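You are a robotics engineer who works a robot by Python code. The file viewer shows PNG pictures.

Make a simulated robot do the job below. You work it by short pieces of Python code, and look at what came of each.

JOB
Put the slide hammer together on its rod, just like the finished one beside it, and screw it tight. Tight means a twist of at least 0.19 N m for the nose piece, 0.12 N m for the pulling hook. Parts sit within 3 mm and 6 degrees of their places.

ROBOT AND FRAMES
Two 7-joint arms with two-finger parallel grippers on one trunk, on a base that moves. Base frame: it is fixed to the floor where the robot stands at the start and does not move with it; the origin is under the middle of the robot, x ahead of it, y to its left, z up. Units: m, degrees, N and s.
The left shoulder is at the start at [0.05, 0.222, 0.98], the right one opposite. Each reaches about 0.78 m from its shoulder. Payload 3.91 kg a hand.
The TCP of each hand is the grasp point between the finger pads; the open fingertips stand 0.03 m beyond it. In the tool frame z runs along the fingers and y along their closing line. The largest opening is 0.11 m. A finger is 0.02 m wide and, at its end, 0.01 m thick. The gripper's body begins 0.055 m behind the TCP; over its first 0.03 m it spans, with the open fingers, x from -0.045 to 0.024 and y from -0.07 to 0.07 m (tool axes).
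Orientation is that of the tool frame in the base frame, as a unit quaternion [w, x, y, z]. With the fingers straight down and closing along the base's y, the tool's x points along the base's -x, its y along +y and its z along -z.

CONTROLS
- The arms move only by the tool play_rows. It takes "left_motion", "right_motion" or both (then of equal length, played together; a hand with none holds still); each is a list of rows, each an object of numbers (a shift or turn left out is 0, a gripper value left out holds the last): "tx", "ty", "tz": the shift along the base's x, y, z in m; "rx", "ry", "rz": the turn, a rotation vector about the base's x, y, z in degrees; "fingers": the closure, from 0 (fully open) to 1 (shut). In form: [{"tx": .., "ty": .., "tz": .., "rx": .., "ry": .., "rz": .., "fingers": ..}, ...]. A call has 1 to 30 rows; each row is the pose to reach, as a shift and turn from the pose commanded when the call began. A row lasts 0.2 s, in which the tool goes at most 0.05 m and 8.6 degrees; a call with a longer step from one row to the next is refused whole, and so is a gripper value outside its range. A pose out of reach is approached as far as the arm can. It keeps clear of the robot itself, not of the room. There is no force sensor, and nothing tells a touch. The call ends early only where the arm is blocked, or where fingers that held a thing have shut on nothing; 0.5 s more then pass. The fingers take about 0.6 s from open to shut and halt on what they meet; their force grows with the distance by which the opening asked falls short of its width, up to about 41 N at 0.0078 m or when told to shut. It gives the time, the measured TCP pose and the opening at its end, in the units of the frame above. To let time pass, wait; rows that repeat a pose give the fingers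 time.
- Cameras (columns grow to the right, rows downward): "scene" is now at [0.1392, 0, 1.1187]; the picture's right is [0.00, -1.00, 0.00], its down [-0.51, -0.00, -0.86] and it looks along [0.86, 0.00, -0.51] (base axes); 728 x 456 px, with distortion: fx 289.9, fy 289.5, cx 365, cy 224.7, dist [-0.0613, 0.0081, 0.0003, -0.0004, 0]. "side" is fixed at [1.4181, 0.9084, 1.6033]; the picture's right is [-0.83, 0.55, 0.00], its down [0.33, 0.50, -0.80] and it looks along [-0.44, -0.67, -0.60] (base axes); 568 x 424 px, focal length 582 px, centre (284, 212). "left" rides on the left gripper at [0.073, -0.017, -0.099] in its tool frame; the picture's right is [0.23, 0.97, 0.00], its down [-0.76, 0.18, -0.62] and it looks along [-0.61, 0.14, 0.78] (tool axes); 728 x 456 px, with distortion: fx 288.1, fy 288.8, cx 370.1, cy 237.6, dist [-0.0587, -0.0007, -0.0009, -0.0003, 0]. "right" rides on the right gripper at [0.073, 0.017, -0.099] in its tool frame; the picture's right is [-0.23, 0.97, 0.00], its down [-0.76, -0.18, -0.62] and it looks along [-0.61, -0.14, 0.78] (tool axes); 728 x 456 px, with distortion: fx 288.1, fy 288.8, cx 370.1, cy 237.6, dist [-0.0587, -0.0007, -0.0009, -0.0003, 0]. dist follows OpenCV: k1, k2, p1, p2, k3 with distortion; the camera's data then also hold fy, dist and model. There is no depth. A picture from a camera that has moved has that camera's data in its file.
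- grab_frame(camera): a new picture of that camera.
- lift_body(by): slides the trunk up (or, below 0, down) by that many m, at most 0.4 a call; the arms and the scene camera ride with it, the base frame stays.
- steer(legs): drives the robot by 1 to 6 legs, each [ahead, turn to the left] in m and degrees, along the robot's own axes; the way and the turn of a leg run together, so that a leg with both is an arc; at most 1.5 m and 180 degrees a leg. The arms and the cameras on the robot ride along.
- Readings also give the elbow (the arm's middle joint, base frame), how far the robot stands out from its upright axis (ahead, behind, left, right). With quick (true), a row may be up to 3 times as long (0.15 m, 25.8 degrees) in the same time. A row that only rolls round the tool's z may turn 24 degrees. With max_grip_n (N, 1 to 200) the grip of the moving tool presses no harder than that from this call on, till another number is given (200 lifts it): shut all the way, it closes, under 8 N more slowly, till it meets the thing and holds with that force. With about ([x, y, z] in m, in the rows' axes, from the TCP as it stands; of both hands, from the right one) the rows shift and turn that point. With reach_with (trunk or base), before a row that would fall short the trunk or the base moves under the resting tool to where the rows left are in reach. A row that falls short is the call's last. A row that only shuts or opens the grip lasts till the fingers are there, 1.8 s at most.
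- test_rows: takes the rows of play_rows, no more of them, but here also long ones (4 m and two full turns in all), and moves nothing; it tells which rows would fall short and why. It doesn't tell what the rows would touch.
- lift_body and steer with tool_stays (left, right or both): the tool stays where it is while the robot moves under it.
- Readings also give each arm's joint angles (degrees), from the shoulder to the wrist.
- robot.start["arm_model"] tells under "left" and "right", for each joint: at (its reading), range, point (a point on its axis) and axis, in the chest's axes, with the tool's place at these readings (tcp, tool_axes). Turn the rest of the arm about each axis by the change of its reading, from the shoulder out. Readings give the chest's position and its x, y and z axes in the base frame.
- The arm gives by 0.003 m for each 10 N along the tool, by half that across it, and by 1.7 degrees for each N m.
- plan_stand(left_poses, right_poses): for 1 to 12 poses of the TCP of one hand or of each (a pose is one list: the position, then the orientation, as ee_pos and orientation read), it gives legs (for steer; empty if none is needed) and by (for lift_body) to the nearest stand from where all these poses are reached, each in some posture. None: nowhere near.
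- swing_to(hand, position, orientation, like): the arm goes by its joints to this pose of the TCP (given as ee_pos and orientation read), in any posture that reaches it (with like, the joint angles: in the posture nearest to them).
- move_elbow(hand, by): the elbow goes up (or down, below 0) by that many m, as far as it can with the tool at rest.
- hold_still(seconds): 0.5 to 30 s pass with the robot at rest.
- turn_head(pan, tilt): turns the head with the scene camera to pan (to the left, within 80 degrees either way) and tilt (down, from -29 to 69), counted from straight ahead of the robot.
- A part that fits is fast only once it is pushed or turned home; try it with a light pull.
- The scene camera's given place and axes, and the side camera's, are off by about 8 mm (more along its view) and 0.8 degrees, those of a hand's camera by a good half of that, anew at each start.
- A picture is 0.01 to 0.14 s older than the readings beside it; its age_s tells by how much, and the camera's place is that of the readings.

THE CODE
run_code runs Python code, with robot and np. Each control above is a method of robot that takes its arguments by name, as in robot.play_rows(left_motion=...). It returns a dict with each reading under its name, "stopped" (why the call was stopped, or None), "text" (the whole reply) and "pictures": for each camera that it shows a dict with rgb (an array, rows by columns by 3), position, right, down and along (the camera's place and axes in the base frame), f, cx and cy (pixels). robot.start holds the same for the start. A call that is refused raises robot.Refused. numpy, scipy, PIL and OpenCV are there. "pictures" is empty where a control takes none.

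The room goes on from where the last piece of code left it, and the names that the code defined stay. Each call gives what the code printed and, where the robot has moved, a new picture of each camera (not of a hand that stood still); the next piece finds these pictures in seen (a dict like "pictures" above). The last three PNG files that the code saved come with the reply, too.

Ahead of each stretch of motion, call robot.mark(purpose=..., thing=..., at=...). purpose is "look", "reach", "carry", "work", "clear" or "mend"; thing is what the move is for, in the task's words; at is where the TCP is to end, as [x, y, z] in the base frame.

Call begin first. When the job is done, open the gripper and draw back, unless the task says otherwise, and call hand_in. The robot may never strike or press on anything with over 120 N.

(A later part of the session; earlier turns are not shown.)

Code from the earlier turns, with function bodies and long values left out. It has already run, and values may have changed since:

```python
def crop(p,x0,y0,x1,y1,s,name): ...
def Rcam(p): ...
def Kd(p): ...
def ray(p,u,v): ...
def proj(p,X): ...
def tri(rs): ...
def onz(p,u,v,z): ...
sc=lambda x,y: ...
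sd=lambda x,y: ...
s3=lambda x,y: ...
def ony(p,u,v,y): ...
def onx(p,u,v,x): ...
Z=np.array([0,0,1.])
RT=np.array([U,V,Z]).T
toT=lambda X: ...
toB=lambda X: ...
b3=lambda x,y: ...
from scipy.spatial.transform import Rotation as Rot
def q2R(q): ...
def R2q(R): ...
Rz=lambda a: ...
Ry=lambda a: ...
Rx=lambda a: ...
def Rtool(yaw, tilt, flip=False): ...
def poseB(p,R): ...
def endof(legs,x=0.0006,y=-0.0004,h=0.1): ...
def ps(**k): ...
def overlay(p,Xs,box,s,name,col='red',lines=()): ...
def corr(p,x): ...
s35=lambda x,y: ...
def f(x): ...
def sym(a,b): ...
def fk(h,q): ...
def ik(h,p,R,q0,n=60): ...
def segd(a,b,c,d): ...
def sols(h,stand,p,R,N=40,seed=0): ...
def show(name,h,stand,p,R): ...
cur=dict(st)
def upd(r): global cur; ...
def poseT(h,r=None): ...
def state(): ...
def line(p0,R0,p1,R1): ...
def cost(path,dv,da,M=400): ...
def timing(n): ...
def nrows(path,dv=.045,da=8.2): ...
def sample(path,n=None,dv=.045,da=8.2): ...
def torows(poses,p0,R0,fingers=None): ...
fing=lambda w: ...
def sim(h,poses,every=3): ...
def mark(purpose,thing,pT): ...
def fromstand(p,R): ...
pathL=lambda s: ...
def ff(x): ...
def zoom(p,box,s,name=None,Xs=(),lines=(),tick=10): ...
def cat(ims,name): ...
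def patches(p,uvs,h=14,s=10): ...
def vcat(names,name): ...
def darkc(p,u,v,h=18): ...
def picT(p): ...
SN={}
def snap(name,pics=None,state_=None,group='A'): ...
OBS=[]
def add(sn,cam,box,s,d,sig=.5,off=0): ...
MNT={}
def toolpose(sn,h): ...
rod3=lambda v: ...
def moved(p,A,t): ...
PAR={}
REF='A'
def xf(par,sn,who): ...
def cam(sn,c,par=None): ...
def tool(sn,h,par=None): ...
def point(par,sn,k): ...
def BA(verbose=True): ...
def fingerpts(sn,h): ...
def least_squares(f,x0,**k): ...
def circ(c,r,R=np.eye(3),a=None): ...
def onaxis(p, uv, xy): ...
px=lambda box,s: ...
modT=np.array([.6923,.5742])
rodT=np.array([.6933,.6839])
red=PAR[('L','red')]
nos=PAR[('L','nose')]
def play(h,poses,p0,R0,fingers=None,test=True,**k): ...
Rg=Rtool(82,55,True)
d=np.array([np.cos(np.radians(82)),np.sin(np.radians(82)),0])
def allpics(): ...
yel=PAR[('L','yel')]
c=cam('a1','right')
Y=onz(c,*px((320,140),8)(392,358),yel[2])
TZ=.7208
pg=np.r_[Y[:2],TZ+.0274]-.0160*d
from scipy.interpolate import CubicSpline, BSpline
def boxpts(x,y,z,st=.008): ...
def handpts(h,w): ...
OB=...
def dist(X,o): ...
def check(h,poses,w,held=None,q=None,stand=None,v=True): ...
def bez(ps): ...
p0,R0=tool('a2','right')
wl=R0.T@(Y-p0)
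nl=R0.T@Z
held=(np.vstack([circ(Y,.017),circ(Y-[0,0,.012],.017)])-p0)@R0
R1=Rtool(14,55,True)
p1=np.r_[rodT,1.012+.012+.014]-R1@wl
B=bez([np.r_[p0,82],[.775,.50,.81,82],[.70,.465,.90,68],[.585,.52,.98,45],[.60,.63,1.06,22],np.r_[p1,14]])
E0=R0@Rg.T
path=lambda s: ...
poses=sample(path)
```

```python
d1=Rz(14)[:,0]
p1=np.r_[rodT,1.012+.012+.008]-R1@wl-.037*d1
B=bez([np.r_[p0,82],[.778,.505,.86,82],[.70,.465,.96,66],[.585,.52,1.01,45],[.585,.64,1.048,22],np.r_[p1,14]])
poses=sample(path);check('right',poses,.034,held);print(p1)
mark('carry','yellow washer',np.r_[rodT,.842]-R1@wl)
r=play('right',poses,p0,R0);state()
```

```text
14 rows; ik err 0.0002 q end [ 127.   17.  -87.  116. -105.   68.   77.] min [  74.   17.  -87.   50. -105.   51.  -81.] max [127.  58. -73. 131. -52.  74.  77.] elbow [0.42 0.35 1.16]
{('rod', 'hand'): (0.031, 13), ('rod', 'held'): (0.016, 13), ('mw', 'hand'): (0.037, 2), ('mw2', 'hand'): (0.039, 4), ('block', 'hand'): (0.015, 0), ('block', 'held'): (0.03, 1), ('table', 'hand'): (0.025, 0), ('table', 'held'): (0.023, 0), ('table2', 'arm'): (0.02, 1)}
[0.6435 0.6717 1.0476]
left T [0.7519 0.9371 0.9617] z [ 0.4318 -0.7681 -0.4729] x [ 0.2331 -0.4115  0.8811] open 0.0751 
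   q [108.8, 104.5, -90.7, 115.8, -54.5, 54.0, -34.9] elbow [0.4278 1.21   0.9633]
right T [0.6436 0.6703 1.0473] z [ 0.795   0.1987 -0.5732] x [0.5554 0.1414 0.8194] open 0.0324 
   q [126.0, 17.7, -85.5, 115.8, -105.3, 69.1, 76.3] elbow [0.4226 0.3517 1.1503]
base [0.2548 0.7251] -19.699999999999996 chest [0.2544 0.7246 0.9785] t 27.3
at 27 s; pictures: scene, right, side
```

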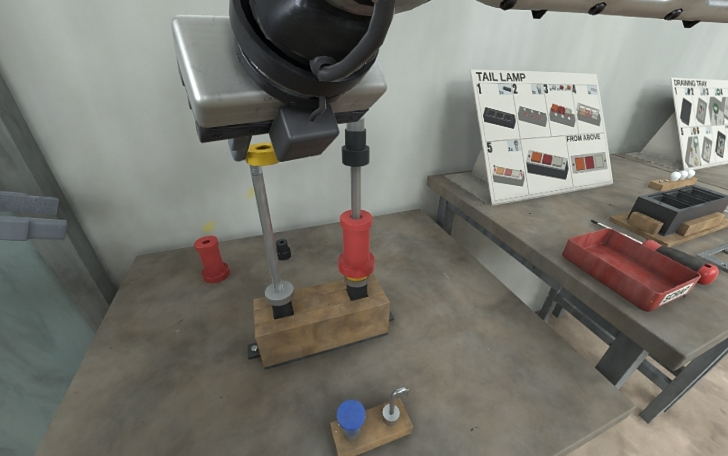

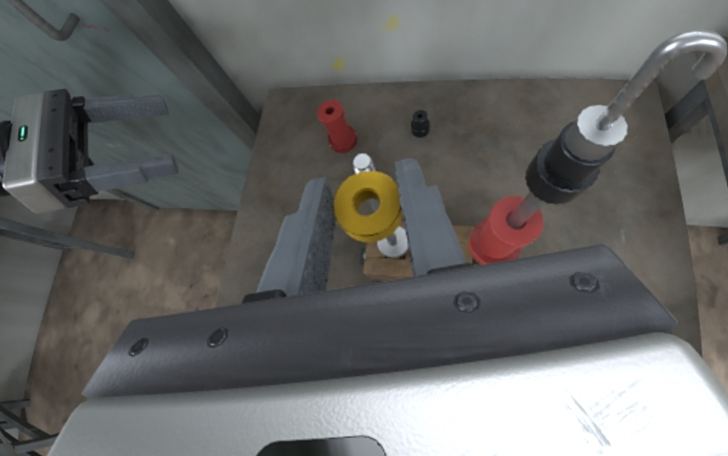

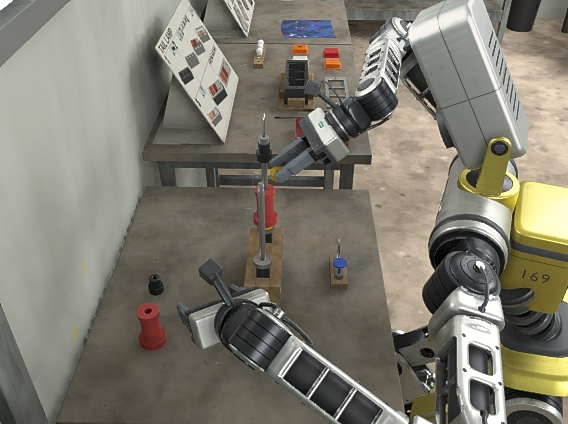

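```python
snap('a3',allpics())
def wlines(sn,wl,nl,h='right'):
    p,R=tool(sn,h);c=p+R@wl;n=R@nl;Rn=Rot.align_vectors([n],[Z])[0].as_matrix()
    return [circ(c,.017,Rn),circ(c,.0066,Rn),circ(c-.012*n,.017,Rn),circ(c-.012*n,.0066,Rn)]
LM=[PAR[k] for k in PAR if k[0]=='L'];rodP=PAR[('L','rod')]
cat([zoom(cam('a2','right'),(325,140,415,265),7,lines=wlines('a2',wl,nl)),zoom(cam('a3','right'),(325,140,415,265),7,Xs=LM,lines=wlines('a3',wl,nl)+[circ(rodP,.0045)])],'a.png')
cat([zoom(cam('a3','scene'),(225,120,305,200),8,Xs=LM,lines=wlines('a3',wl,nl)),zoom(cam('a3','side'),(245,150,315,220),8,Xs=LM,lines=wlines('a3',wl,nl))],'b.png')
zoom(cam('a3','right'),(300,80,640,290),3.5,'c.png',Xs=LM)
```

```text
at 27 s; pictures: a.png, b.png, c.png
```

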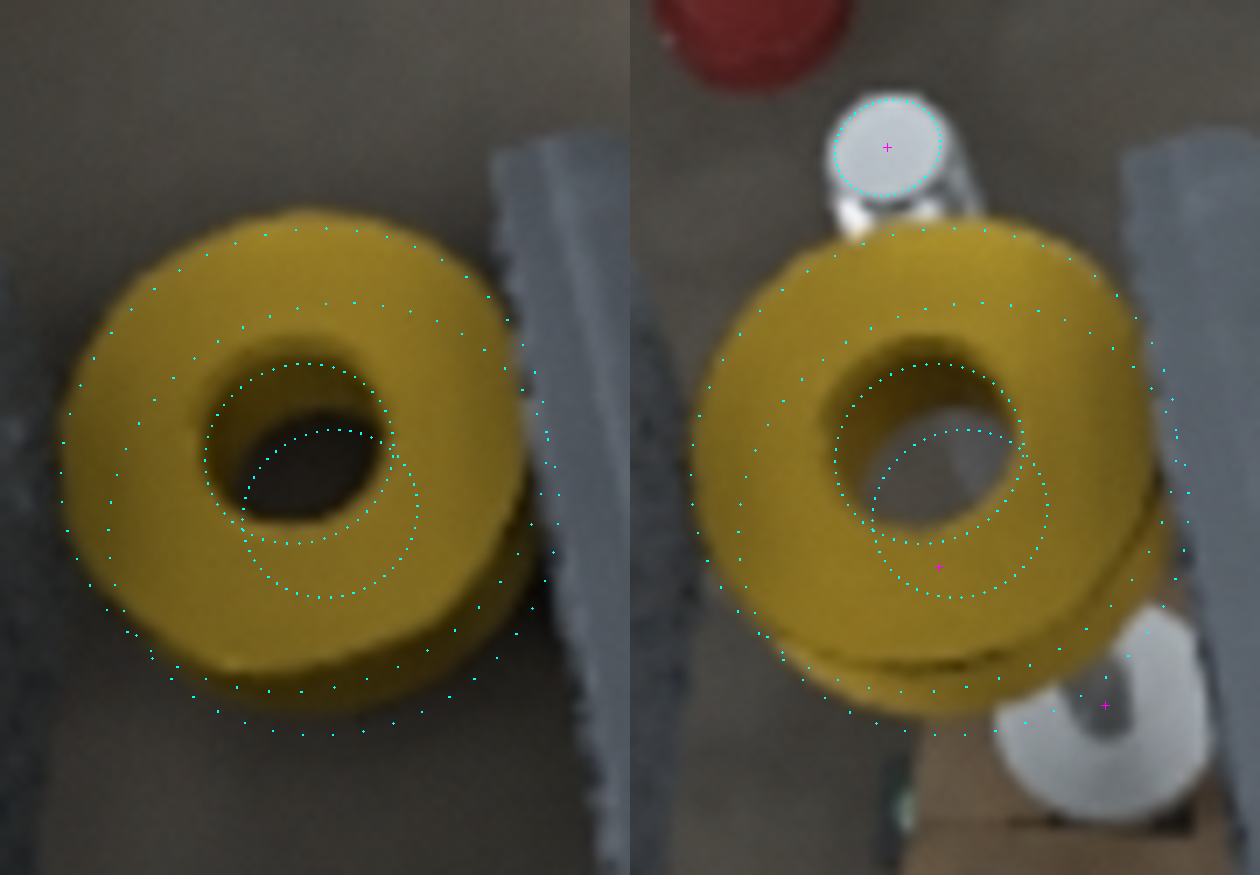

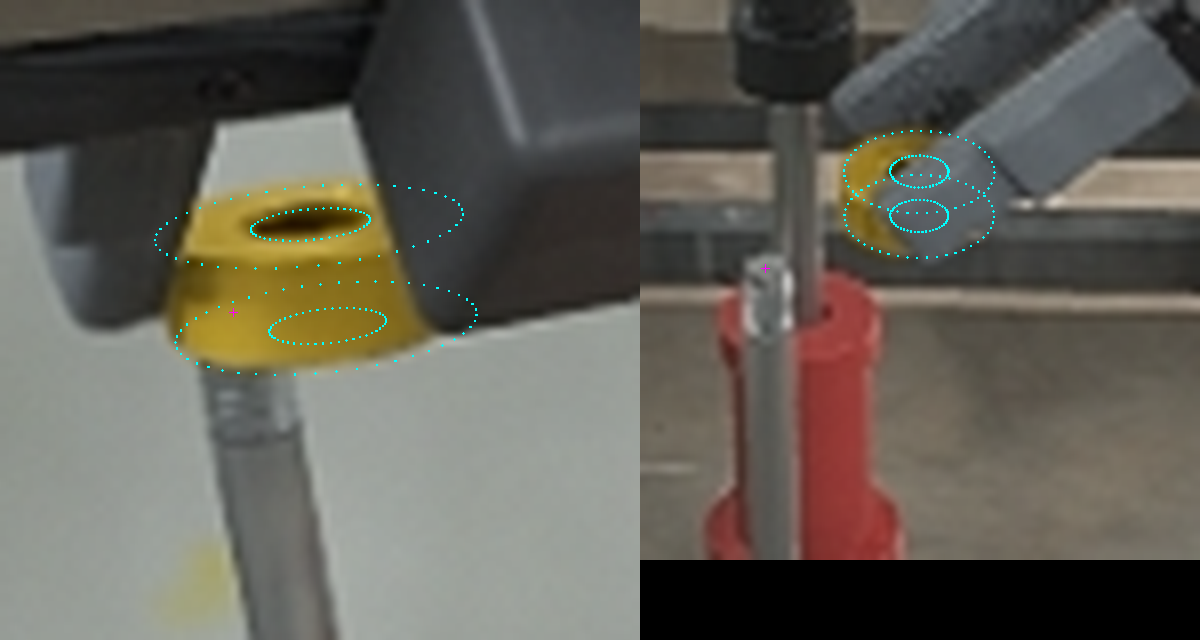

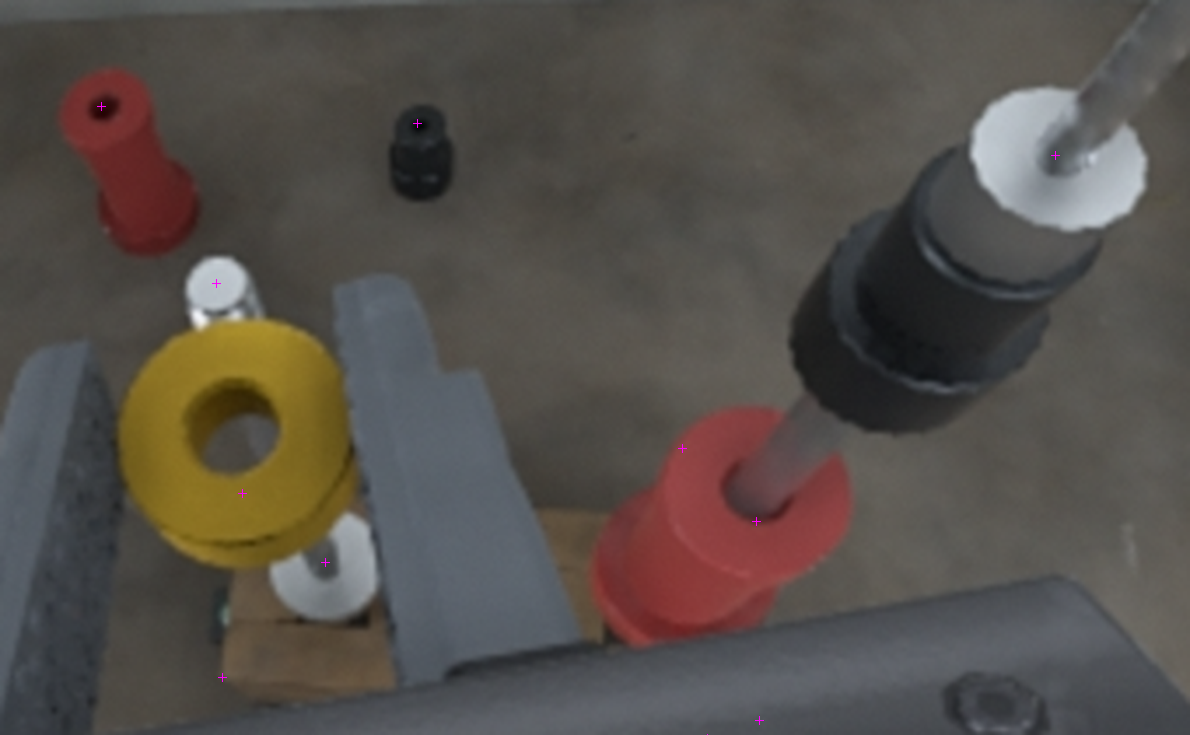

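```python
add('a3','right',(325,140),7,{'rod':(887,145),('right','held','w'):(922,441),'collar':(1103,710)},.4,630)
add('a3','right',(300,80),3.5,dict(red=(105,107),nose=(420,124),mcol=(1059,158),FL=(222,680)))
add('a3','scene',(225,120),8,{('right','held','w'):(304,222)})
add('a3','side',(245,150),8,{('right','held','w'):(914,172)},.7,640)
BA(['rod','collar','red','nose','mcol'])
p0,R0=tool('a3','right');wl=PAR[('H',('right','held','w'))];rodP=PAR[('L','rod')]
rodv=onz(cam('a3','right'),*px((325,140),7)(887-630,145),rodP[2]);print(rodv,R0@nl,p0+R0@wl)
p1=rodv+[0,0,.012+.003]-R0@wl
poses=[(p0+(p1-p0)*[.6,.6,.1],R0),(p0+(p1-p0)*[.95,.95,.6],R0),(p1,R0)]
r=play('right',poses,p0,R0);snap('a4',allpics());print(p1,tool('a4','right')[0])
LM=[PAR[k] for k in PAR if k[0]=='L']
zoom(cam('a4','right'),(325,160,425,285),7,'a.png',Xs=LM,lines=wlines('a4',wl,nl)+[circ(rodP,.0045)])
cat([zoom(cam('a4','scene'),(215,120,295,200),8,Xs=LM,lines=wlines('a4',wl,nl)),zoom(cam('a4','side'),(235,150,305,220),8,Xs=LM,lines=wlines('a4',wl,nl))],'b.png')
zoom(cam('a4','left'),(600,0,700,60),8,'c.png',Xs=LM,lines=wlines('a4',wl,nl))
```

```text
rms 0.625427409235429
  big ('a0', 'scene', ('right', 'cor', 1, 1)) [2.1572 2.9154]
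('c', 'scene') [-0.0014 -0.0065  0.0053  0.0044  0.0136  0.0036] [1.6 2.  1.4 0.9 0.7 0.7]
('c', 'side') [ 0.0016 -0.0064 -0.0027  0.0044  0.001  -0.0007] [2.4 2.6 2.1 3.2 2.9 2.7]
('c', 'left') [-0.006   0.0029 -0.0085  0.0038  0.001   0.0064] [2.  1.5 1.6 0.2 0.4 0.6]
('c', 'right') [ 0.004  -0.0076 -0.0019  0.0018  0.0025  0.0045] [1.6 1.5 1.4 0.2 0.4 0.6]
('G',) [ 0.0229 -0.0642  0.0254  0.0464  0.0098  0.0298  0.001 ] [0.3 0.6 0.1 0.2 0.2 0.5 0.2]
('g', '0') [ 0.0005 -0.0002  0.0001] [1.9 2.6 2.9]
('H', ('right', 'held', 'w')) [-0.0039 -0.0001  0.0214] [0.5 0.2 1. ]
('L', 'collar') [0.6927 0.6844 0.8301] [0.5 0.5 0.7]
('L', 'mcol') [0.6917 0.5741 1.0466] [0.8 0.5 0.8]
('L', 'nose') [0.9227 0.6673 0.7595] [0.8 0.7 1. ]
('L', 'red') [0.902  0.8037 0.8027] [0.7 0.6 0.9]
('L', 'rod') [0.6933 0.6839 1.012 ] [0.6 0.4 0.7]
[0.6933 0.6839 1.012 ] [-0.0029  0.0055  1.    ] [0.6592 0.6733 1.0316]
[0.6784 0.6802 1.0425] [0.679  0.6813 1.0437]
at 28 s; pictures: scene, right, side, a.png, b.png, c.png
```

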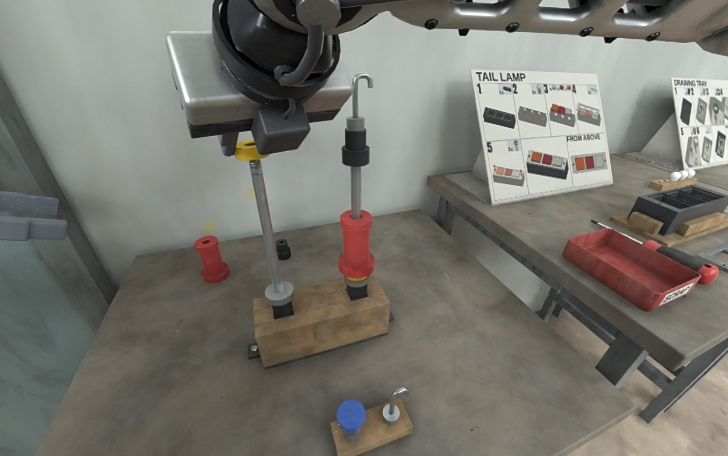

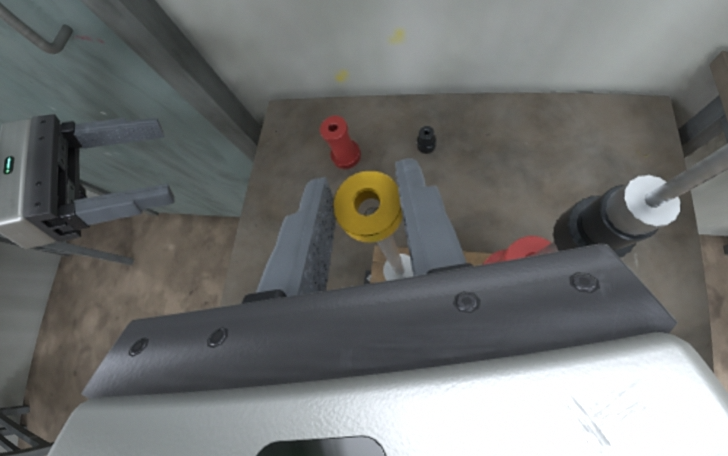

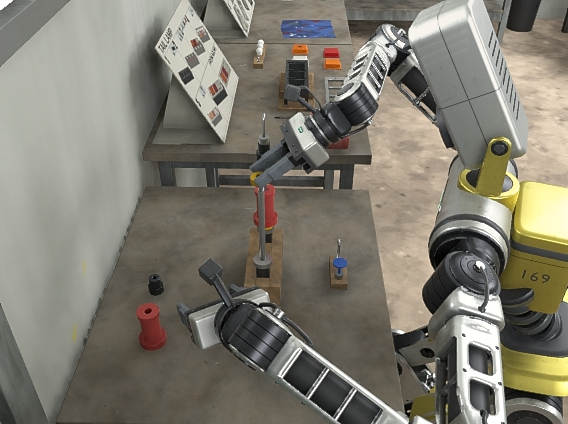

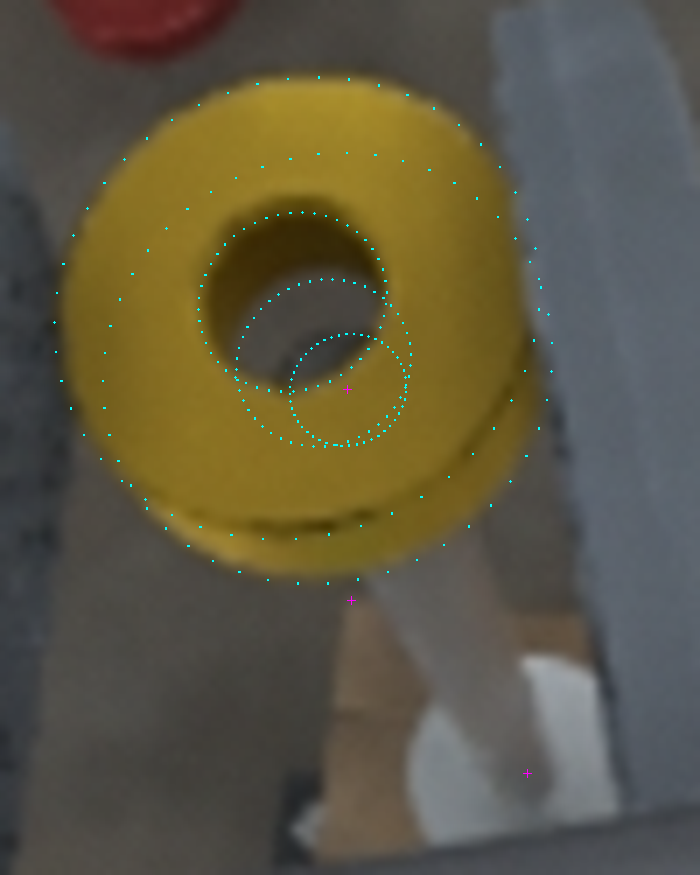

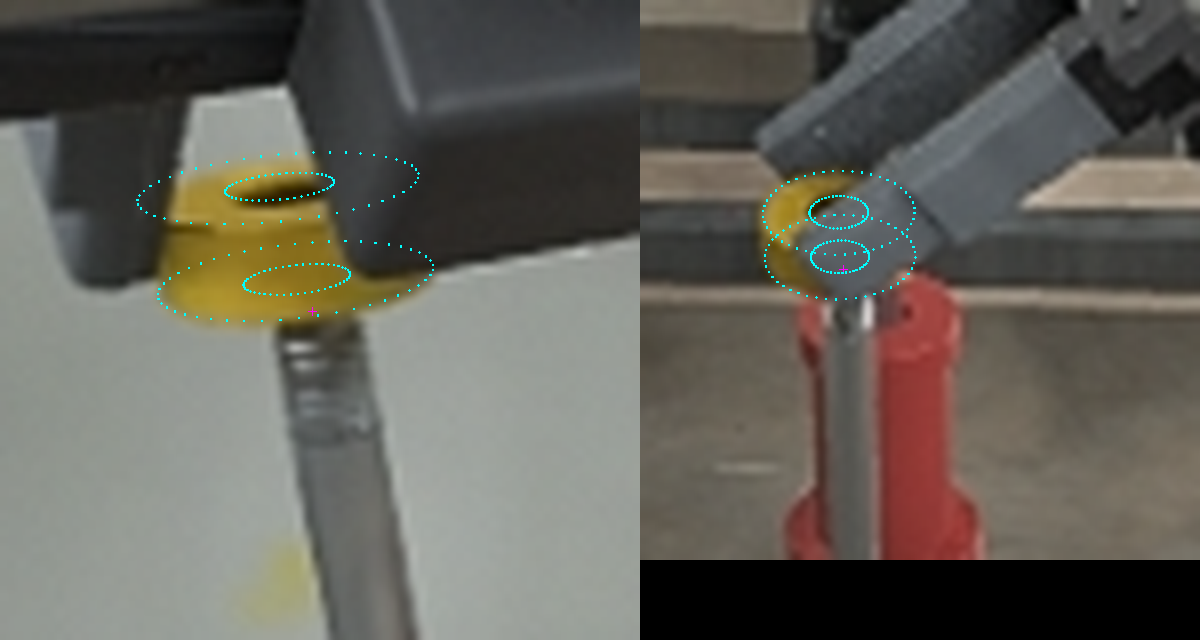

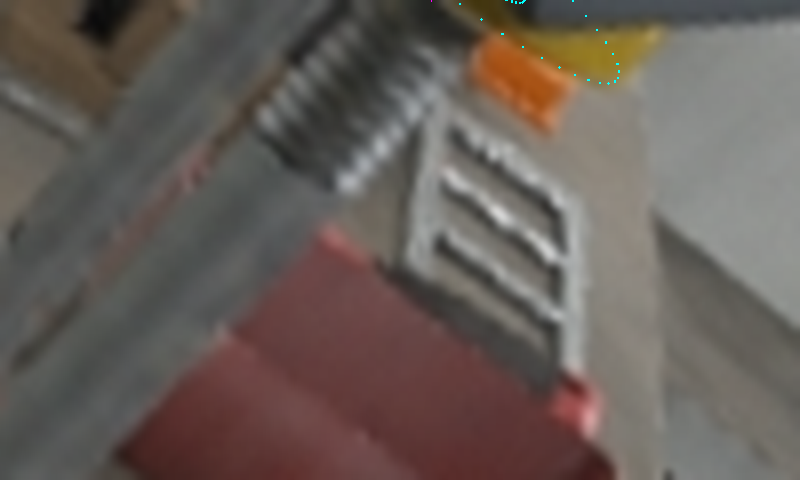

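```python
p0,R0=tool('a4','right')
dxy=np.array([-.0003,-.0008,0])
poses=[(p0+dxy+[0,0,-z],R0) for z in(.002,.007,.013)]
r=play('right',poses,p0,R0);snap('a5',allpics());print(poses[-1][0],tool('a5','right')[0])
cat([zoom(cam('a5','right'),(325,160,425,260),6,Xs=LM,lines=wlines('a5',wl,nl)[:2]+[circ(rodP,.0045)]),zoom(cam('a5','scene'),(215,120,295,200),7.5,Xs=LM,lines=wlines('a5',wl,nl))],'a.png')
p0,R0=tool('a5','right');p1=np.r_[.6929,.6843,.8301+.012+.0005]-R0@wl
poses=sample(line(p0,R0,p1,R0),dv=.028);check('right',poses,.034);print(p1)
```

```text
[0.6787 0.6805 1.0307] [0.6774 0.6795 1.0301]
8 rows; ik err 0.0002 q end [ 105.   10. -105.  119. -141.   65.   95.] min [ 105.   10. -105.  112. -141.   65.   76.] max [ 121.   14.  -89.  119. -112.   66.   95.] elbow [0.49 0.37 1.05]
{('rod', 'hand'): (0.011, 7), ('collar', 'hand'): (0.003, 7), ('mw2', 'hand'): (0.028, 6), ('mrod', 'hand'): (0.033, 2)}
[0.6781 0.6805 0.8581]
at 29 s; pictures: scene, right, side, a.png
```

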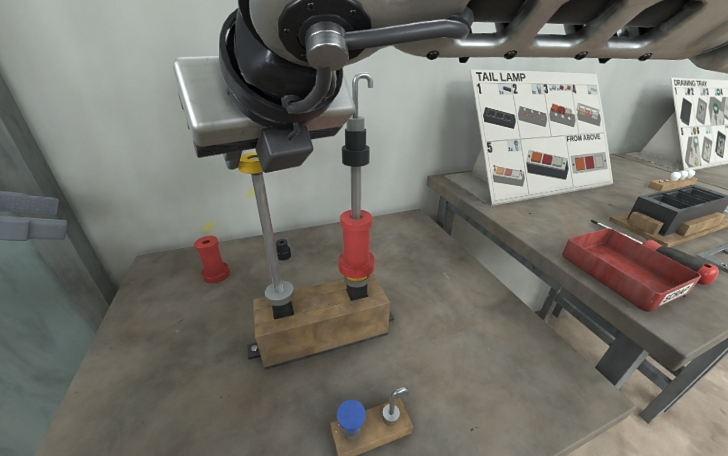

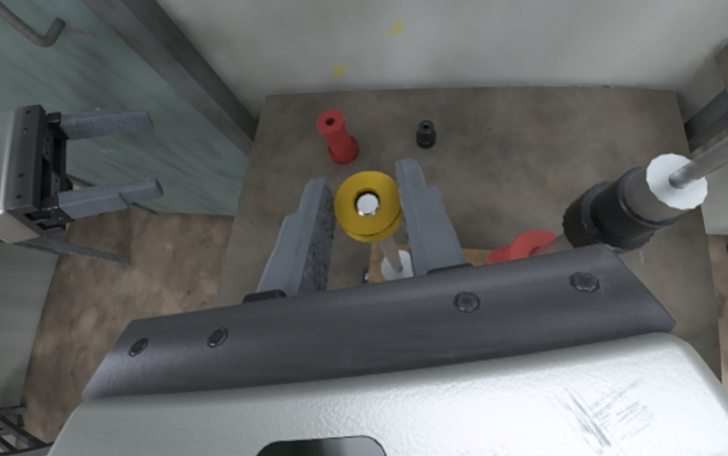

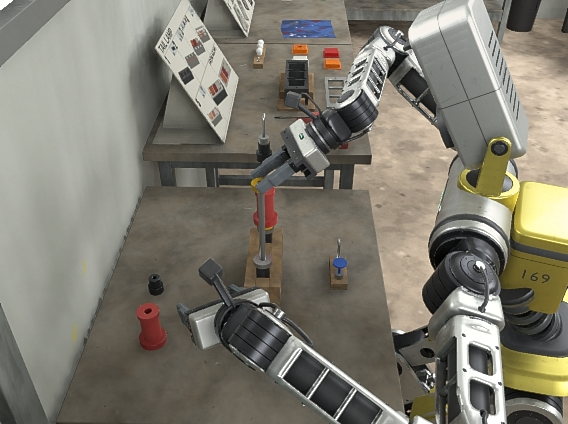

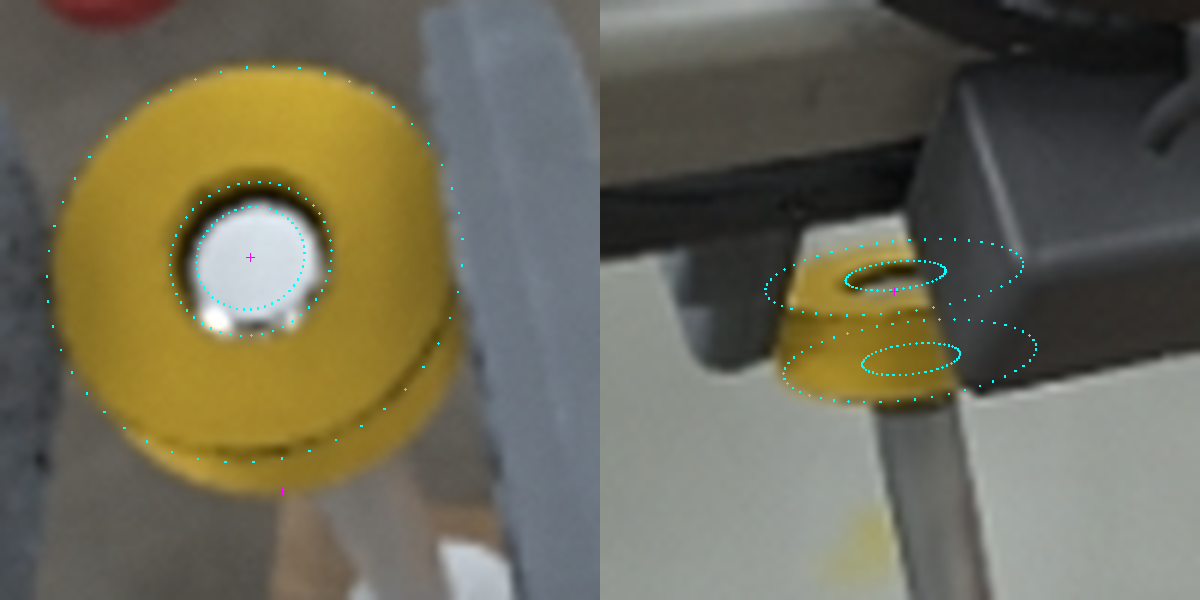

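```python
p1=p0+[0,.0003,-.172]
poses=sample(line(p0,R0,p1,R0),dv=.022)
r=play('right',poses,p0,R0);snap('a6',allpics());print(p1,tool('a6','right')[0]);state()
cat([zoom(cam('a6','left'),(465,120,545,200),7.5,Xs=LM),zoom(cam('a6','scene'),(240,250,320,330),7.5,Xs=LM)],'a.png')
```

```text
[0.6774 0.6798 0.8581] [0.677  0.6805 0.8591]
left T [0.7517 0.9372 0.9619] z [ 0.4318 -0.7681 -0.4729] x [ 0.2331 -0.4115  0.8811] open 0.0751 
   q [108.8, 104.5, -90.7, 115.8, -54.4, 54.0, -34.9] elbow [0.4278 1.21   0.9633]
right T [0.6769 0.6814 0.8572] z [ 0.7972  0.2007 -0.5694] x [0.5515 0.1416 0.822 ] open 0.0324 
   q [105.5, 10.0, -105.5, 119.1, -141.8, 65.1, 95.6] elbow [0.4877 0.3709 1.0514]
base [0.2548 0.7251] -19.699999999999996 chest [0.2544 0.7246 0.9786] t 31.6
at 32 s; pictures: scene, right, side, a.png
```

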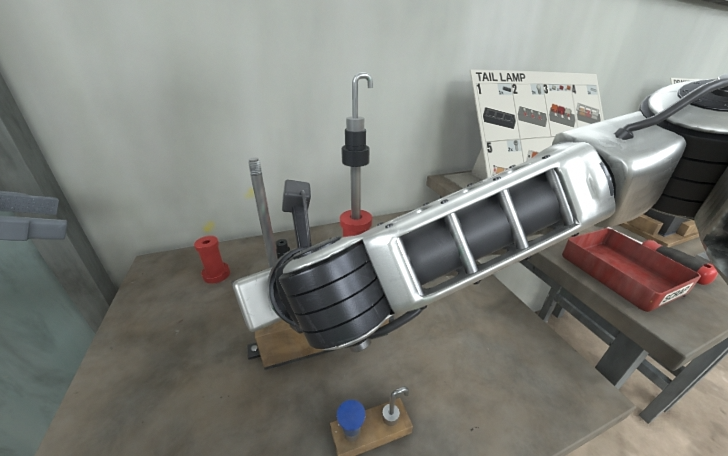

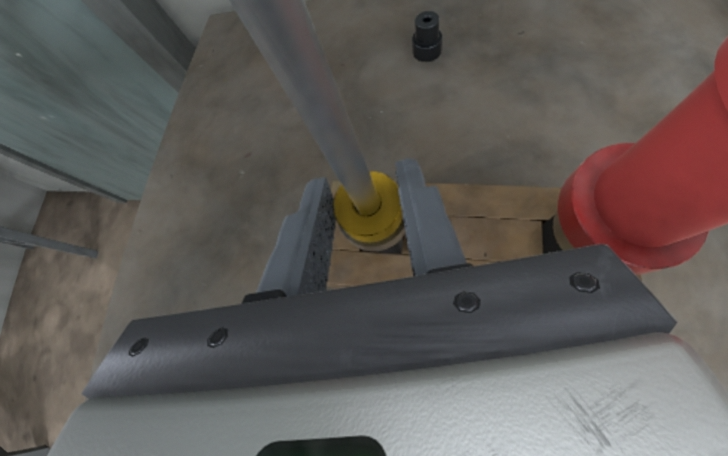

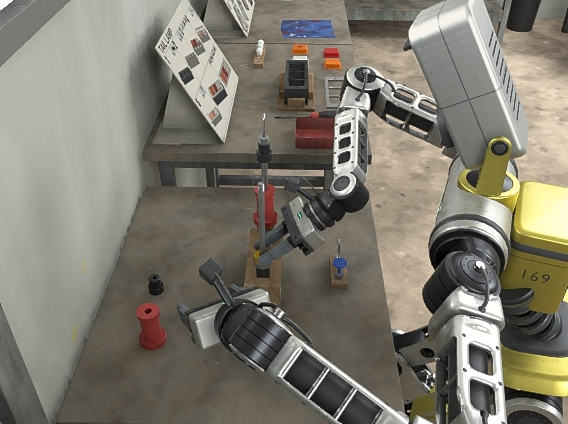

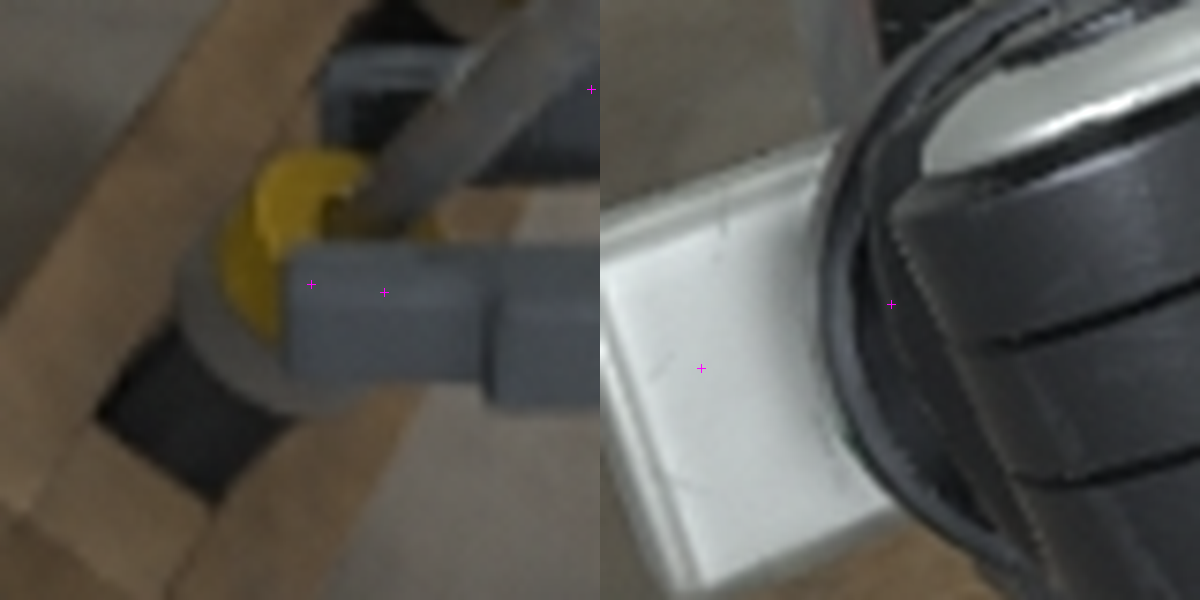

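```python
red=PAR[('L','red')]
OB['collar']=('c',rodT,.021,.79,.83);OB['washer']=('c',rodT,.017,.83,.842)
pr0,Rr0=tool('a6','right');pl0,Rl0=tool('a6','left')
def ypath(ps,R0):
    B=bez(ps);f=lambda b:Rtool(b[3],b[4],True);e=Rot.from_matrix(R0@f(B(0)).T).as_rotvec()
    return lambda s:(B(s)[:3],Rot.from_rotvec(e*(1-s)).as_matrix()@f(B(s)))
pathR=ypath([np.r_[pr0,14,55],np.r_[pr0+[-.07,-.018,.035],14,50],[.55,.60,.92,40,25],[.48,.49,.91,75,0]],Rr0)
Rgl=Rtool(-55,65,True);pgl=np.r_[red[:2],.764]-.012*Rgl[:,2];prel=pgl-.055*Rgl[:,2]+[0,0,.005]
pathL=line(pl0,Rl0,prel,Rgl)
n=nrows(pathR);PR=sample(pathR,n);PL=sample(pathL,n)
check('right',PR,.05);q=check('left',PL,.065)
Rl2=Rtool(-85,65,True)
q=check('left',sample(line(prel,Rgl,pgl,Rgl)),.065,q=q)
top=np.r_[rodT,1.012+.0437+.008]-.012*Rl2[:,2];low=np.r_[rodT,.842+.0437]-.012*Rl2[:,2]
q=check('left',sample(ypath([np.r_[pgl,-55,65],[.88,.81,1.0,-65,65],np.r_[top+[.05,.06,0.005],-82,65],np.r_[top,-85,65]],Rgl)),.036,q=q)
q=check('left',sample(line(top,Rl2,low,Rl2)),.036,q=q)
```

```text
13 rows; ik err 0.0002 q end [121.  48. -95. 131. -62.  90. -12.] min [ 108.   12. -104.  123. -137.   59.  -12.] max [121.  48. -94. 133. -62.  90.  95.] elbow [0.33 0.24 1.09]
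{('rod', 'hand'): (0.02, 0), ('collar', 'hand'): (0.017, 0), ('mw2', 'hand'): (0.038, 0), ('washer', 'hand'): (0.014, 0)}
13 rows; ik err 0.0001 q end [  87.   78. -106.   99.  -33.   14.  -65.] min [  87.   78. -109.   99.  -56.   14.  -65.] max [108. 104. -92. 115. -33.  52. -35.] elbow [0.55 1.16 0.97]
{('red', 'hand'): (0.017, 12)}
2 rows; ik err 0.0 q end [  81.   67. -102.   90.  -28.   11.  -70.] min [  81.   67. -104.   90.  -30.   11.  -70.] max [  84.   72. -102.   95.  -28.   12.  -68.] elbow [0.59 1.12 0.95]
{('table', 'hand'): (0.027, 1), ('red', 'hand'): (0.006, 0)}
12 rows; ik err 0.0001 q end [ 138.   63. -112.  115.  -40.   39.  -24.] min [  88.   63. -118.   92.  -41.   13.  -66.] max [ 138.   70. -107.  115.  -31.   46.  -24.] elbow [0.56 1.12 1.08]
{('rod', 'hand'): (0.036, 10), ('red', 'hand'): (-0.01, 0)}
6 rows; ik err 0.0 q end [ 116.   68. -121.  125.  -50.   18.  -40.] min [ 116.   65. -121.  117.  -50.   18.  -40.] max [ 136.   68. -113.  125.  -42.   36.  -25.] elbow [0.58 1.13 1.02]
{('rod', 'hand'): (0.012, 1), ('collar', 'hand'): (0.039, 5), ('washer', 'hand'): (0.027, 5)}
at 32 s; pictures: none, as the robot has not moved
```

```python
Rgl=Rtool(-66,65,True);pgl=np.r_[red[:2],.764]-.012*Rgl[:,2];prel=pgl-.05*Rgl[:,2]+[0,0,.005]
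PL=sample(line(pl0,Rl0,prel,Rgl),n+2);PR2=[(pr0,Rr0),(pr0,Rr0)]+PR
check('left',PL,.065)
rl=torows(PL,pl0,Rl0,fing(.065));rr=torows(PR2,pr0,Rr0,fing(.055))
mark('clear','yellow washer',PR[-1][0])
upd(robot.play_rows(right_motion=[{'fingers':fing(.055)}]))
PL=sample(line(pl0,Rl0,prel,Rgl),n);rl=torows(PL,pl0,Rl0,fing(.065));rr=torows(PR,pr0,Rr0,fing(.055))
t=robot.test_rows(left_motion=rl,right_motion=rr)['text'];print(t,cur['right_opening'])
if t.startswith('every'):
    mark('reach','red slide weight',pgl)
    upd(robot.play_rows(left_motion=rl,right_motion=rr));state();snap('a7',allpics());print(prel,tool('a7','left')[0])
    zoom(cam('a7','left'),(280,40,470,280),4.5,'a.png',Xs=LM,lines=[circ(red,.0207),circ(red,.007),circ([red[0],red[1],TZ],.026)])
```

```text
15 rows; ik err 0.0001 q end [  87.   73. -106.   86.  -17.   31.  -85.] min [  87.   73. -109.   86.  -54.   31.  -85.] max [108. 103. -92. 115. -17.  53. -36.] elbow [0.57 1.14 0.97]
{('red', 'hand'): (0.014, 14)}
every row is in reach 0.0552
left T [0.8782 0.8534 0.7918] z [ 0.3683 -0.8266 -0.4255] x [ 0.1751 -0.3878  0.9049] open 0.0649 
   q [84.0, 73.1, -102.5, 86.5, -19.0, 31.1, -84.0] elbow [0.569  1.144  0.9651]
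right T [0.4805 0.4895 0.9097] z [ 0.0005 -0.0028 -1.    ] x [ 0.2592  0.9658 -0.0026] open 0.0552 
   q [119.1, 47.5, -92.9, 131.0, -63.0, 91.5, -11.4] elbow [0.3375 0.239  1.0835]
base [0.2548 0.7251] -19.699999999999996 chest [0.2545 0.7246 0.979 ] t 35.3
[0.8792 0.855  0.7952] [0.8799 0.8535 0.7941]
at 35 s; pictures: scene, right, left, side, a.png
```

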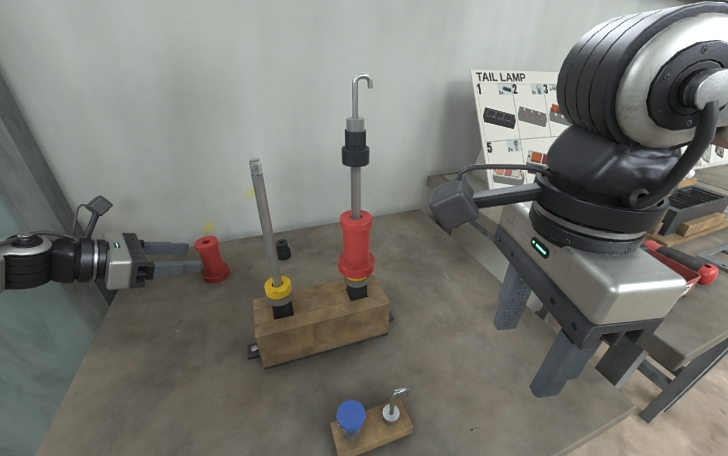

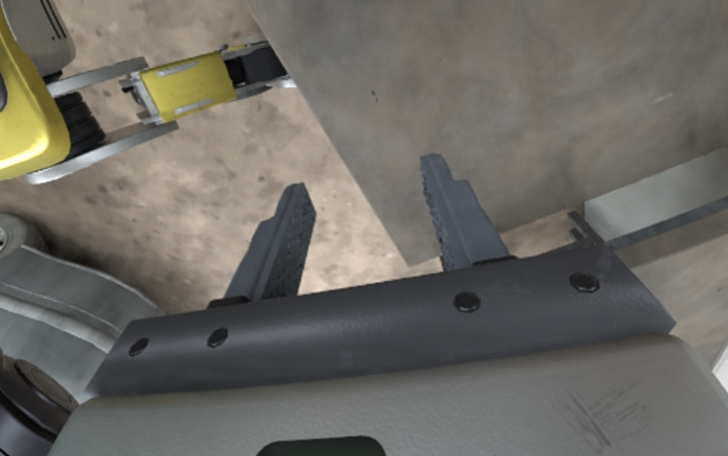

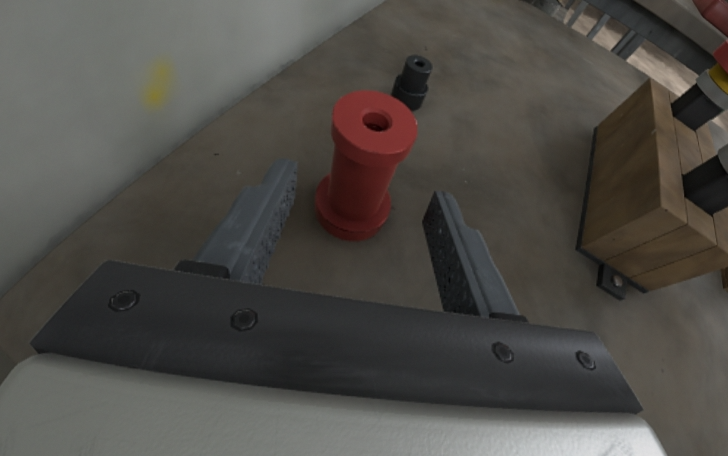

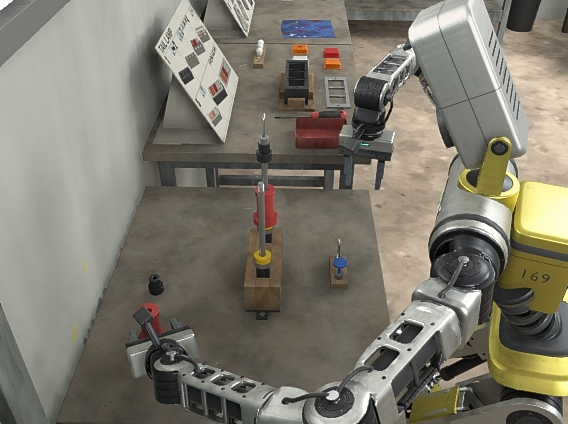

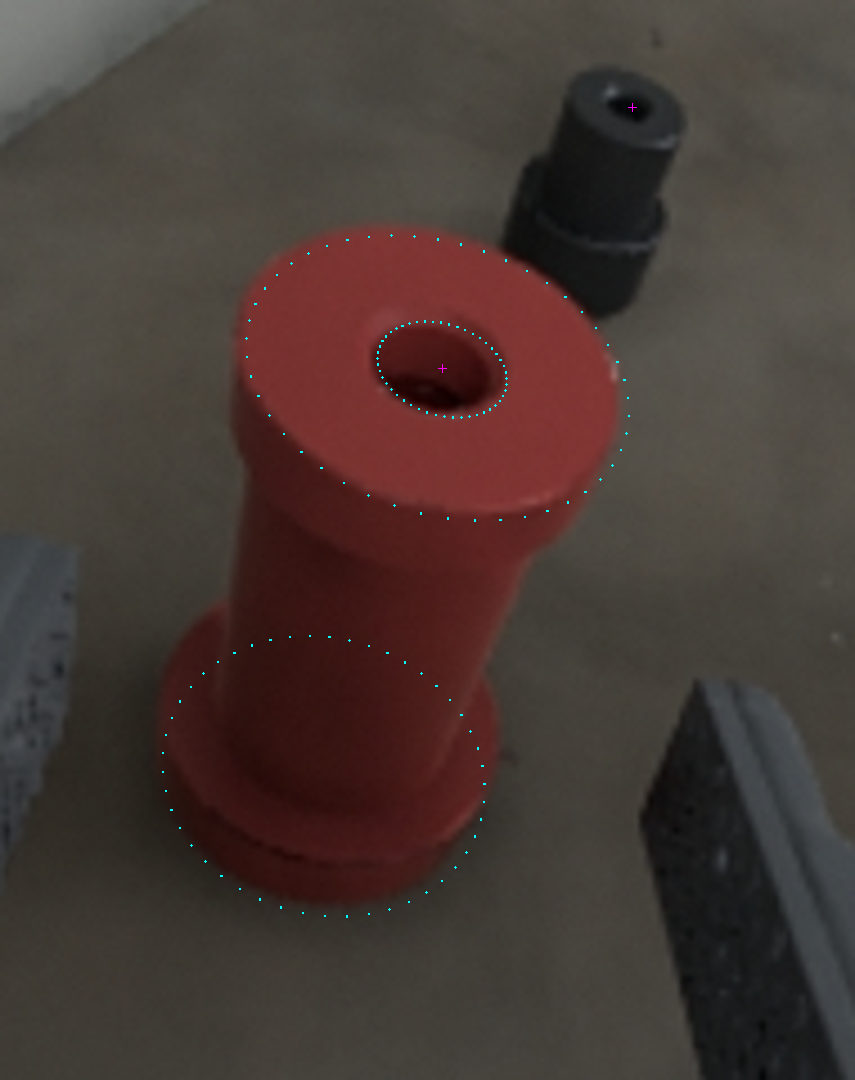

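```python
def BA(verbose=()):
    pri={('c','scene'):(np.zeros(6),[.01]*3+[.008,.008,.01]),('c','side'):(np.zeros(6),[.01]*3+[.008,.008,.01]),('c','left'):(np.zeros(6),[.007]*3+[.004,.004,.006]),('c','right'):(np.zeros(6),[.007]*3+[.004,.004,.006]),('G',):(np.array([.02,-.063,.028,.052,.009,.03,0]),[.005,.005,.005,.005,.001,.001,.0005])}
    for sn,c,k,uv,sg in OBS:
        for who in [c]+([k[0]] if not isinstance(k,str) else []):
            if who!='side':pri[('n',sn,who)]=(np.zeros(6),[.0007]*3+[.0003]*3 if who=='scene' else [.002]*3+[.0006]*3)
        if SN[sn]['g']!=REF:pri[('g',SN[sn]['g'])]=(np.zeros(3),[.002,.002,.004])
        if not isinstance(k,str) and k[1]=='held':pri[('H',k)]=(np.zeros(3),[.1]*3)
    for k in pri:PAR.setdefault(k,pri[k][0].copy())
    names=sorted({o[2] for o in OBS if isinstance(o[2],str)})
    for k in names:
        if ('L',k) not in PAR:PAR[('L',k)]=tri([ray(cam(o[0],o[1]),*o[3]) for o in OBS if o[2]==k])[0]
    keys=list(pri)+[('L',k) for k in names];ix=np.cumsum([0]+[len(PAR[k]) for k in keys])
    un=lambda x:{k:x[a:b] for k,a,b in zip(keys,ix[:-1],ix[1:])}
    def f(x):
        par=un(x);C={};out=[]
        for sn,c,k,uv,sg in OBS:
            if (sn,c) not in C:C[sn,c]=cam(sn,c,par)
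            out.append((proj(C[sn,c],point(par,sn,k))[0]-uv)/sg)
        return np.concatenate(out+[(par[k]-pri[k][0])/pri[k][1] for k in pri])
    x=np.concatenate([PAR[k] for k in keys])
    for it in range(4):
        e=f(x);J=np.array([(f(x+1e-6*np.eye(len(x))[i])-e)/1e-6 for i in range(len(x))]).T
        w=1/np.sqrt(1+(e/2)**2);Hs=J.T@(J*w[:,None]);x=x-np.linalg.solve(Hs,J.T@(w*e))
    PAR.update(un(x));sd_=un(np.sqrt(np.diag(np.linalg.inv(Hs))))
    e=f(x)[:2*len(OBS)].reshape(-1,2);print('rms',np.sqrt((e**2).mean()))
    for o,v in zip(OBS,e):
        if np.abs(v).max()>2:print('  big',o[:3],v*o[4])
    for k in keys:
        if k[0]=='H' or (k[0]=='L' and k[1] in verbose) or k[0] in verbose:print(k,PAR[k],np.round(sd_[k]*1000,1))
OBS[:]=[o for o in OBS if o[:3]!=('a0','scene',('right','cor',1,1))]
add('a7','left',(280,40),4.5,{'red':(433,360),'nose':(627,104)})
add('a7','left',(280,40),4.5,{('left','cor',-1,1):(80,547),('left','cor',1,1):(698,680),('left','cor',1,-1):(639,820)},1.2)
BA(['c','red','nose','rod'])
red=PAR[('L','red')];LM=[PAR[k] for k in PAR if k[0]=='L']
p0,R0=tool('a7','left');pgl=np.r_[red[:2],.764]-.012*R0[:,2]
poses=sample(line(p0,R0,pgl,R0),n=4)+[(pgl,R0)]
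mark('reach','red slide weight',pgl)
r=play('left',poses,p0,R0,[fing(.065)]*4+[1],max_grip_n=200);state();snap('a8',allpics());print(pgl,tool('a8','left')[0])
```

```text
rms 0.514125594470301
('c', 'scene') [-0.0013 -0.0073  0.0047  0.0039  0.0135  0.0036] [1.5 2.  1.4 0.9 0.8 0.9]
('c', 'side') [ 0.0015 -0.006  -0.0037  0.0047  0.0012 -0.0018] [2.6 2.8 2.  3.5 3.2 2.7]
('c', 'left') [-0.0067  0.0031 -0.0085  0.0039  0.0011  0.0064] [2.2 1.9 1.7 0.2 0.5 0.7]
('c', 'right') [ 0.0033 -0.0088 -0.0023  0.0017  0.0026  0.0045] [1.9 1.7 1.6 0.2 0.5 0.7]
('H', ('right', 'held', 'w')) [-0.0038 -0.      0.0213] [0.5 0.2 1.1]
('L', 'nose') [0.9234 0.667  0.7595] [0.7 0.8 0.9]
('L', 'red') [0.9028 0.8035 0.8028] [0.6 0.7 0.7]
('L', 'rod') [0.6934 0.6839 1.0122] [0.7 0.5 0.8]
left T [0.8967 0.8147 0.7706] z [ 0.3696 -0.8279 -0.4218] x [ 0.1715 -0.3853  0.9067] open 0.0348 
   q [81.2, 64.7, -102.8, 80.7, -14.3, 27.8, -88.1] elbow [0.5964 1.1139 0.9545]
right T [0.4807 0.4896 0.9099] z [ 0.0005 -0.0028 -1.    ] x [ 0.261   0.9653 -0.0026] open 0.0552 
   q [119.1, 47.4, -93.0, 131.0, -63.1, 91.4, -11.3] elbow [0.3364 0.2401 1.0844]
base [0.2548 0.7251] -19.699999999999996 chest [0.2562 0.7234 0.9811] t 37.8
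[0.8984 0.8134 0.7691] [0.8983 0.8132 0.7694]
at 38 s; pictures: scene, left, side
```

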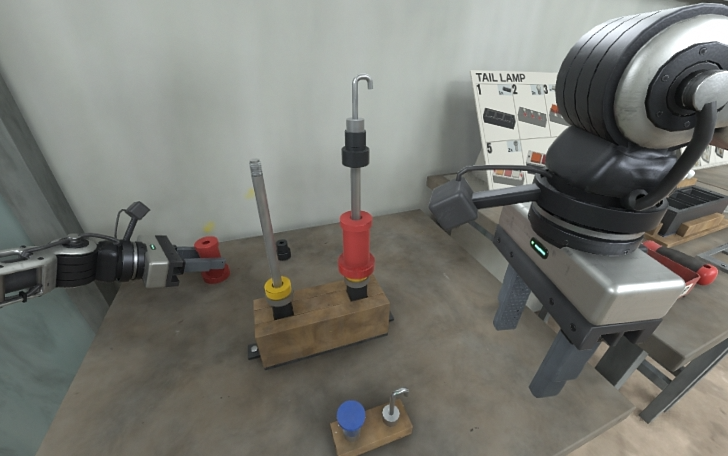

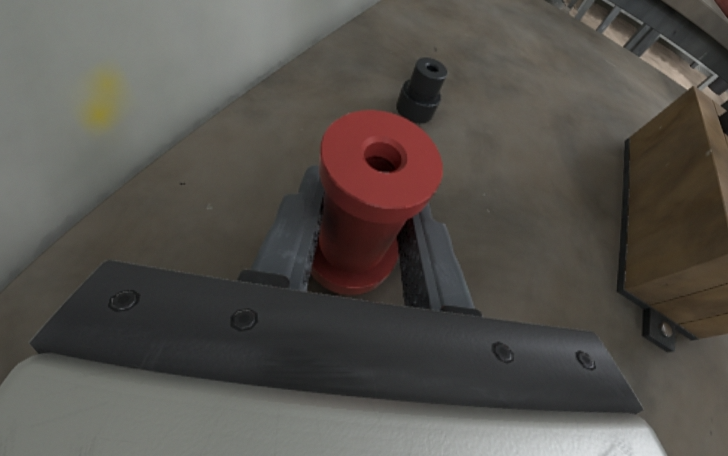

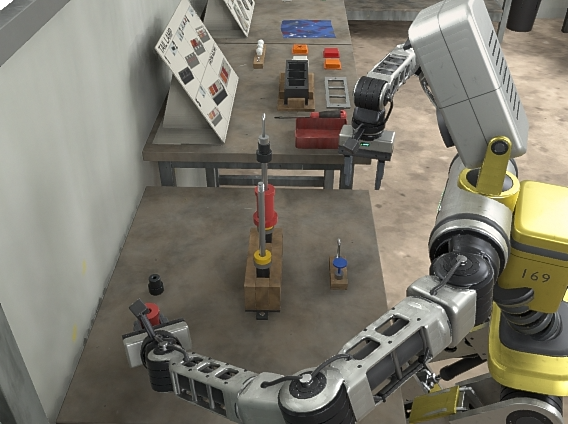

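```python
p0,R0=tool('a8','left')
rt=R0.T@(red-p0);rn=R0.T@Z;rb=rt-.0822*rn
held=(np.vstack([circ(red,.021),circ(red-[0,0,.0822],.026)])-p0)@R0
OB.pop('red')
Rl2=Rtool(-85,65,True);p1=np.r_[rodT,1.012+.011]-Rl2@rb;print(Rl2@rn)
poses=sample(ypath([np.r_[p0,-66,65],[.89,.81,.93,-70,65],np.r_[p1+[.09,.06,0.015],-82,65],np.r_[p1,-85,65]],R0),dv=.04)
check('left',poses,.036,held)
mark('carry','red slide weight',np.r_[rodT,.842]-Rl2@rb)
r=play('left',poses,p0,R0);state();snap('a9',allpics());p,R=tool('a9','left');print(p1,p,R@rn)
def rlines(sn,rt,rn):
    p,R=tool(sn,'left');c=p+R@rt;n=R@rn;Rn=Rot.align_vectors([n],[Z])[0].as_matrix()
    return [circ(c-z*n,r_,Rn) for z,r_ in((0,.021),(0,.007),(.0822,.026),(.068,.026))]
cat([zoom(cam(s,'left'),(300,95,460,305),3.8,Xs=LM,lines=rlines(s,rt,rn)) for s in('a8','a9')],'a.png')
cat([zoom(cam('a9','scene'),(200,40,300,190),6,Xs=LM,lines=rlines('a9',rt,rn)),zoom(cam('a9','side'),(215,90,315,240),6,Xs=LM,lines=rlines('a9',rt,rn))],'b.png')
```

```text
[-0.0002 -0.0001  1.    ]
13 rows; ik err 0.0 q end [ 137.   64. -111.  115.  -41.   39.  -24.] min [  85.   64. -113.   82.  -41.   29.  -84.] max [ 137.   69. -105.  115.  -17.   48.  -24.] elbow [0.56 1.12 1.09]
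{('rod', 'held'): (0.014, 11), ('table', 'held'): (0.021, 0)}
left T [0.6923 0.696  1.0707] z [ 0.0861 -0.9003 -0.4267] x [ 0.0415 -0.4247  0.9044] open 0.0348 
   q [138.5, 63.5, -112.1, 115.2, -41.0, 39.2, -22.9] elbow [0.5611 1.1242 1.087 ]
right T [0.4809 0.4895 0.9083] z [-0.0023 -0.0033 -1.    ] x [ 0.261   0.9653 -0.0038] open 0.0552 
   q [119.1, 47.4, -93.0, 131.0, -63.1, 91.4, -11.3] elbow [0.3364 0.2401 1.0844]
base [0.2549 0.7251] -19.699999999999996 chest [0.2567 0.7235 0.9811] t 40.9
[0.6922 0.6945 1.0718] [0.691  0.6961 1.07  ] [ 0.001  -0.0048  1.    ]
at 41 s; pictures: scene, left, side, a.png, b.png
```

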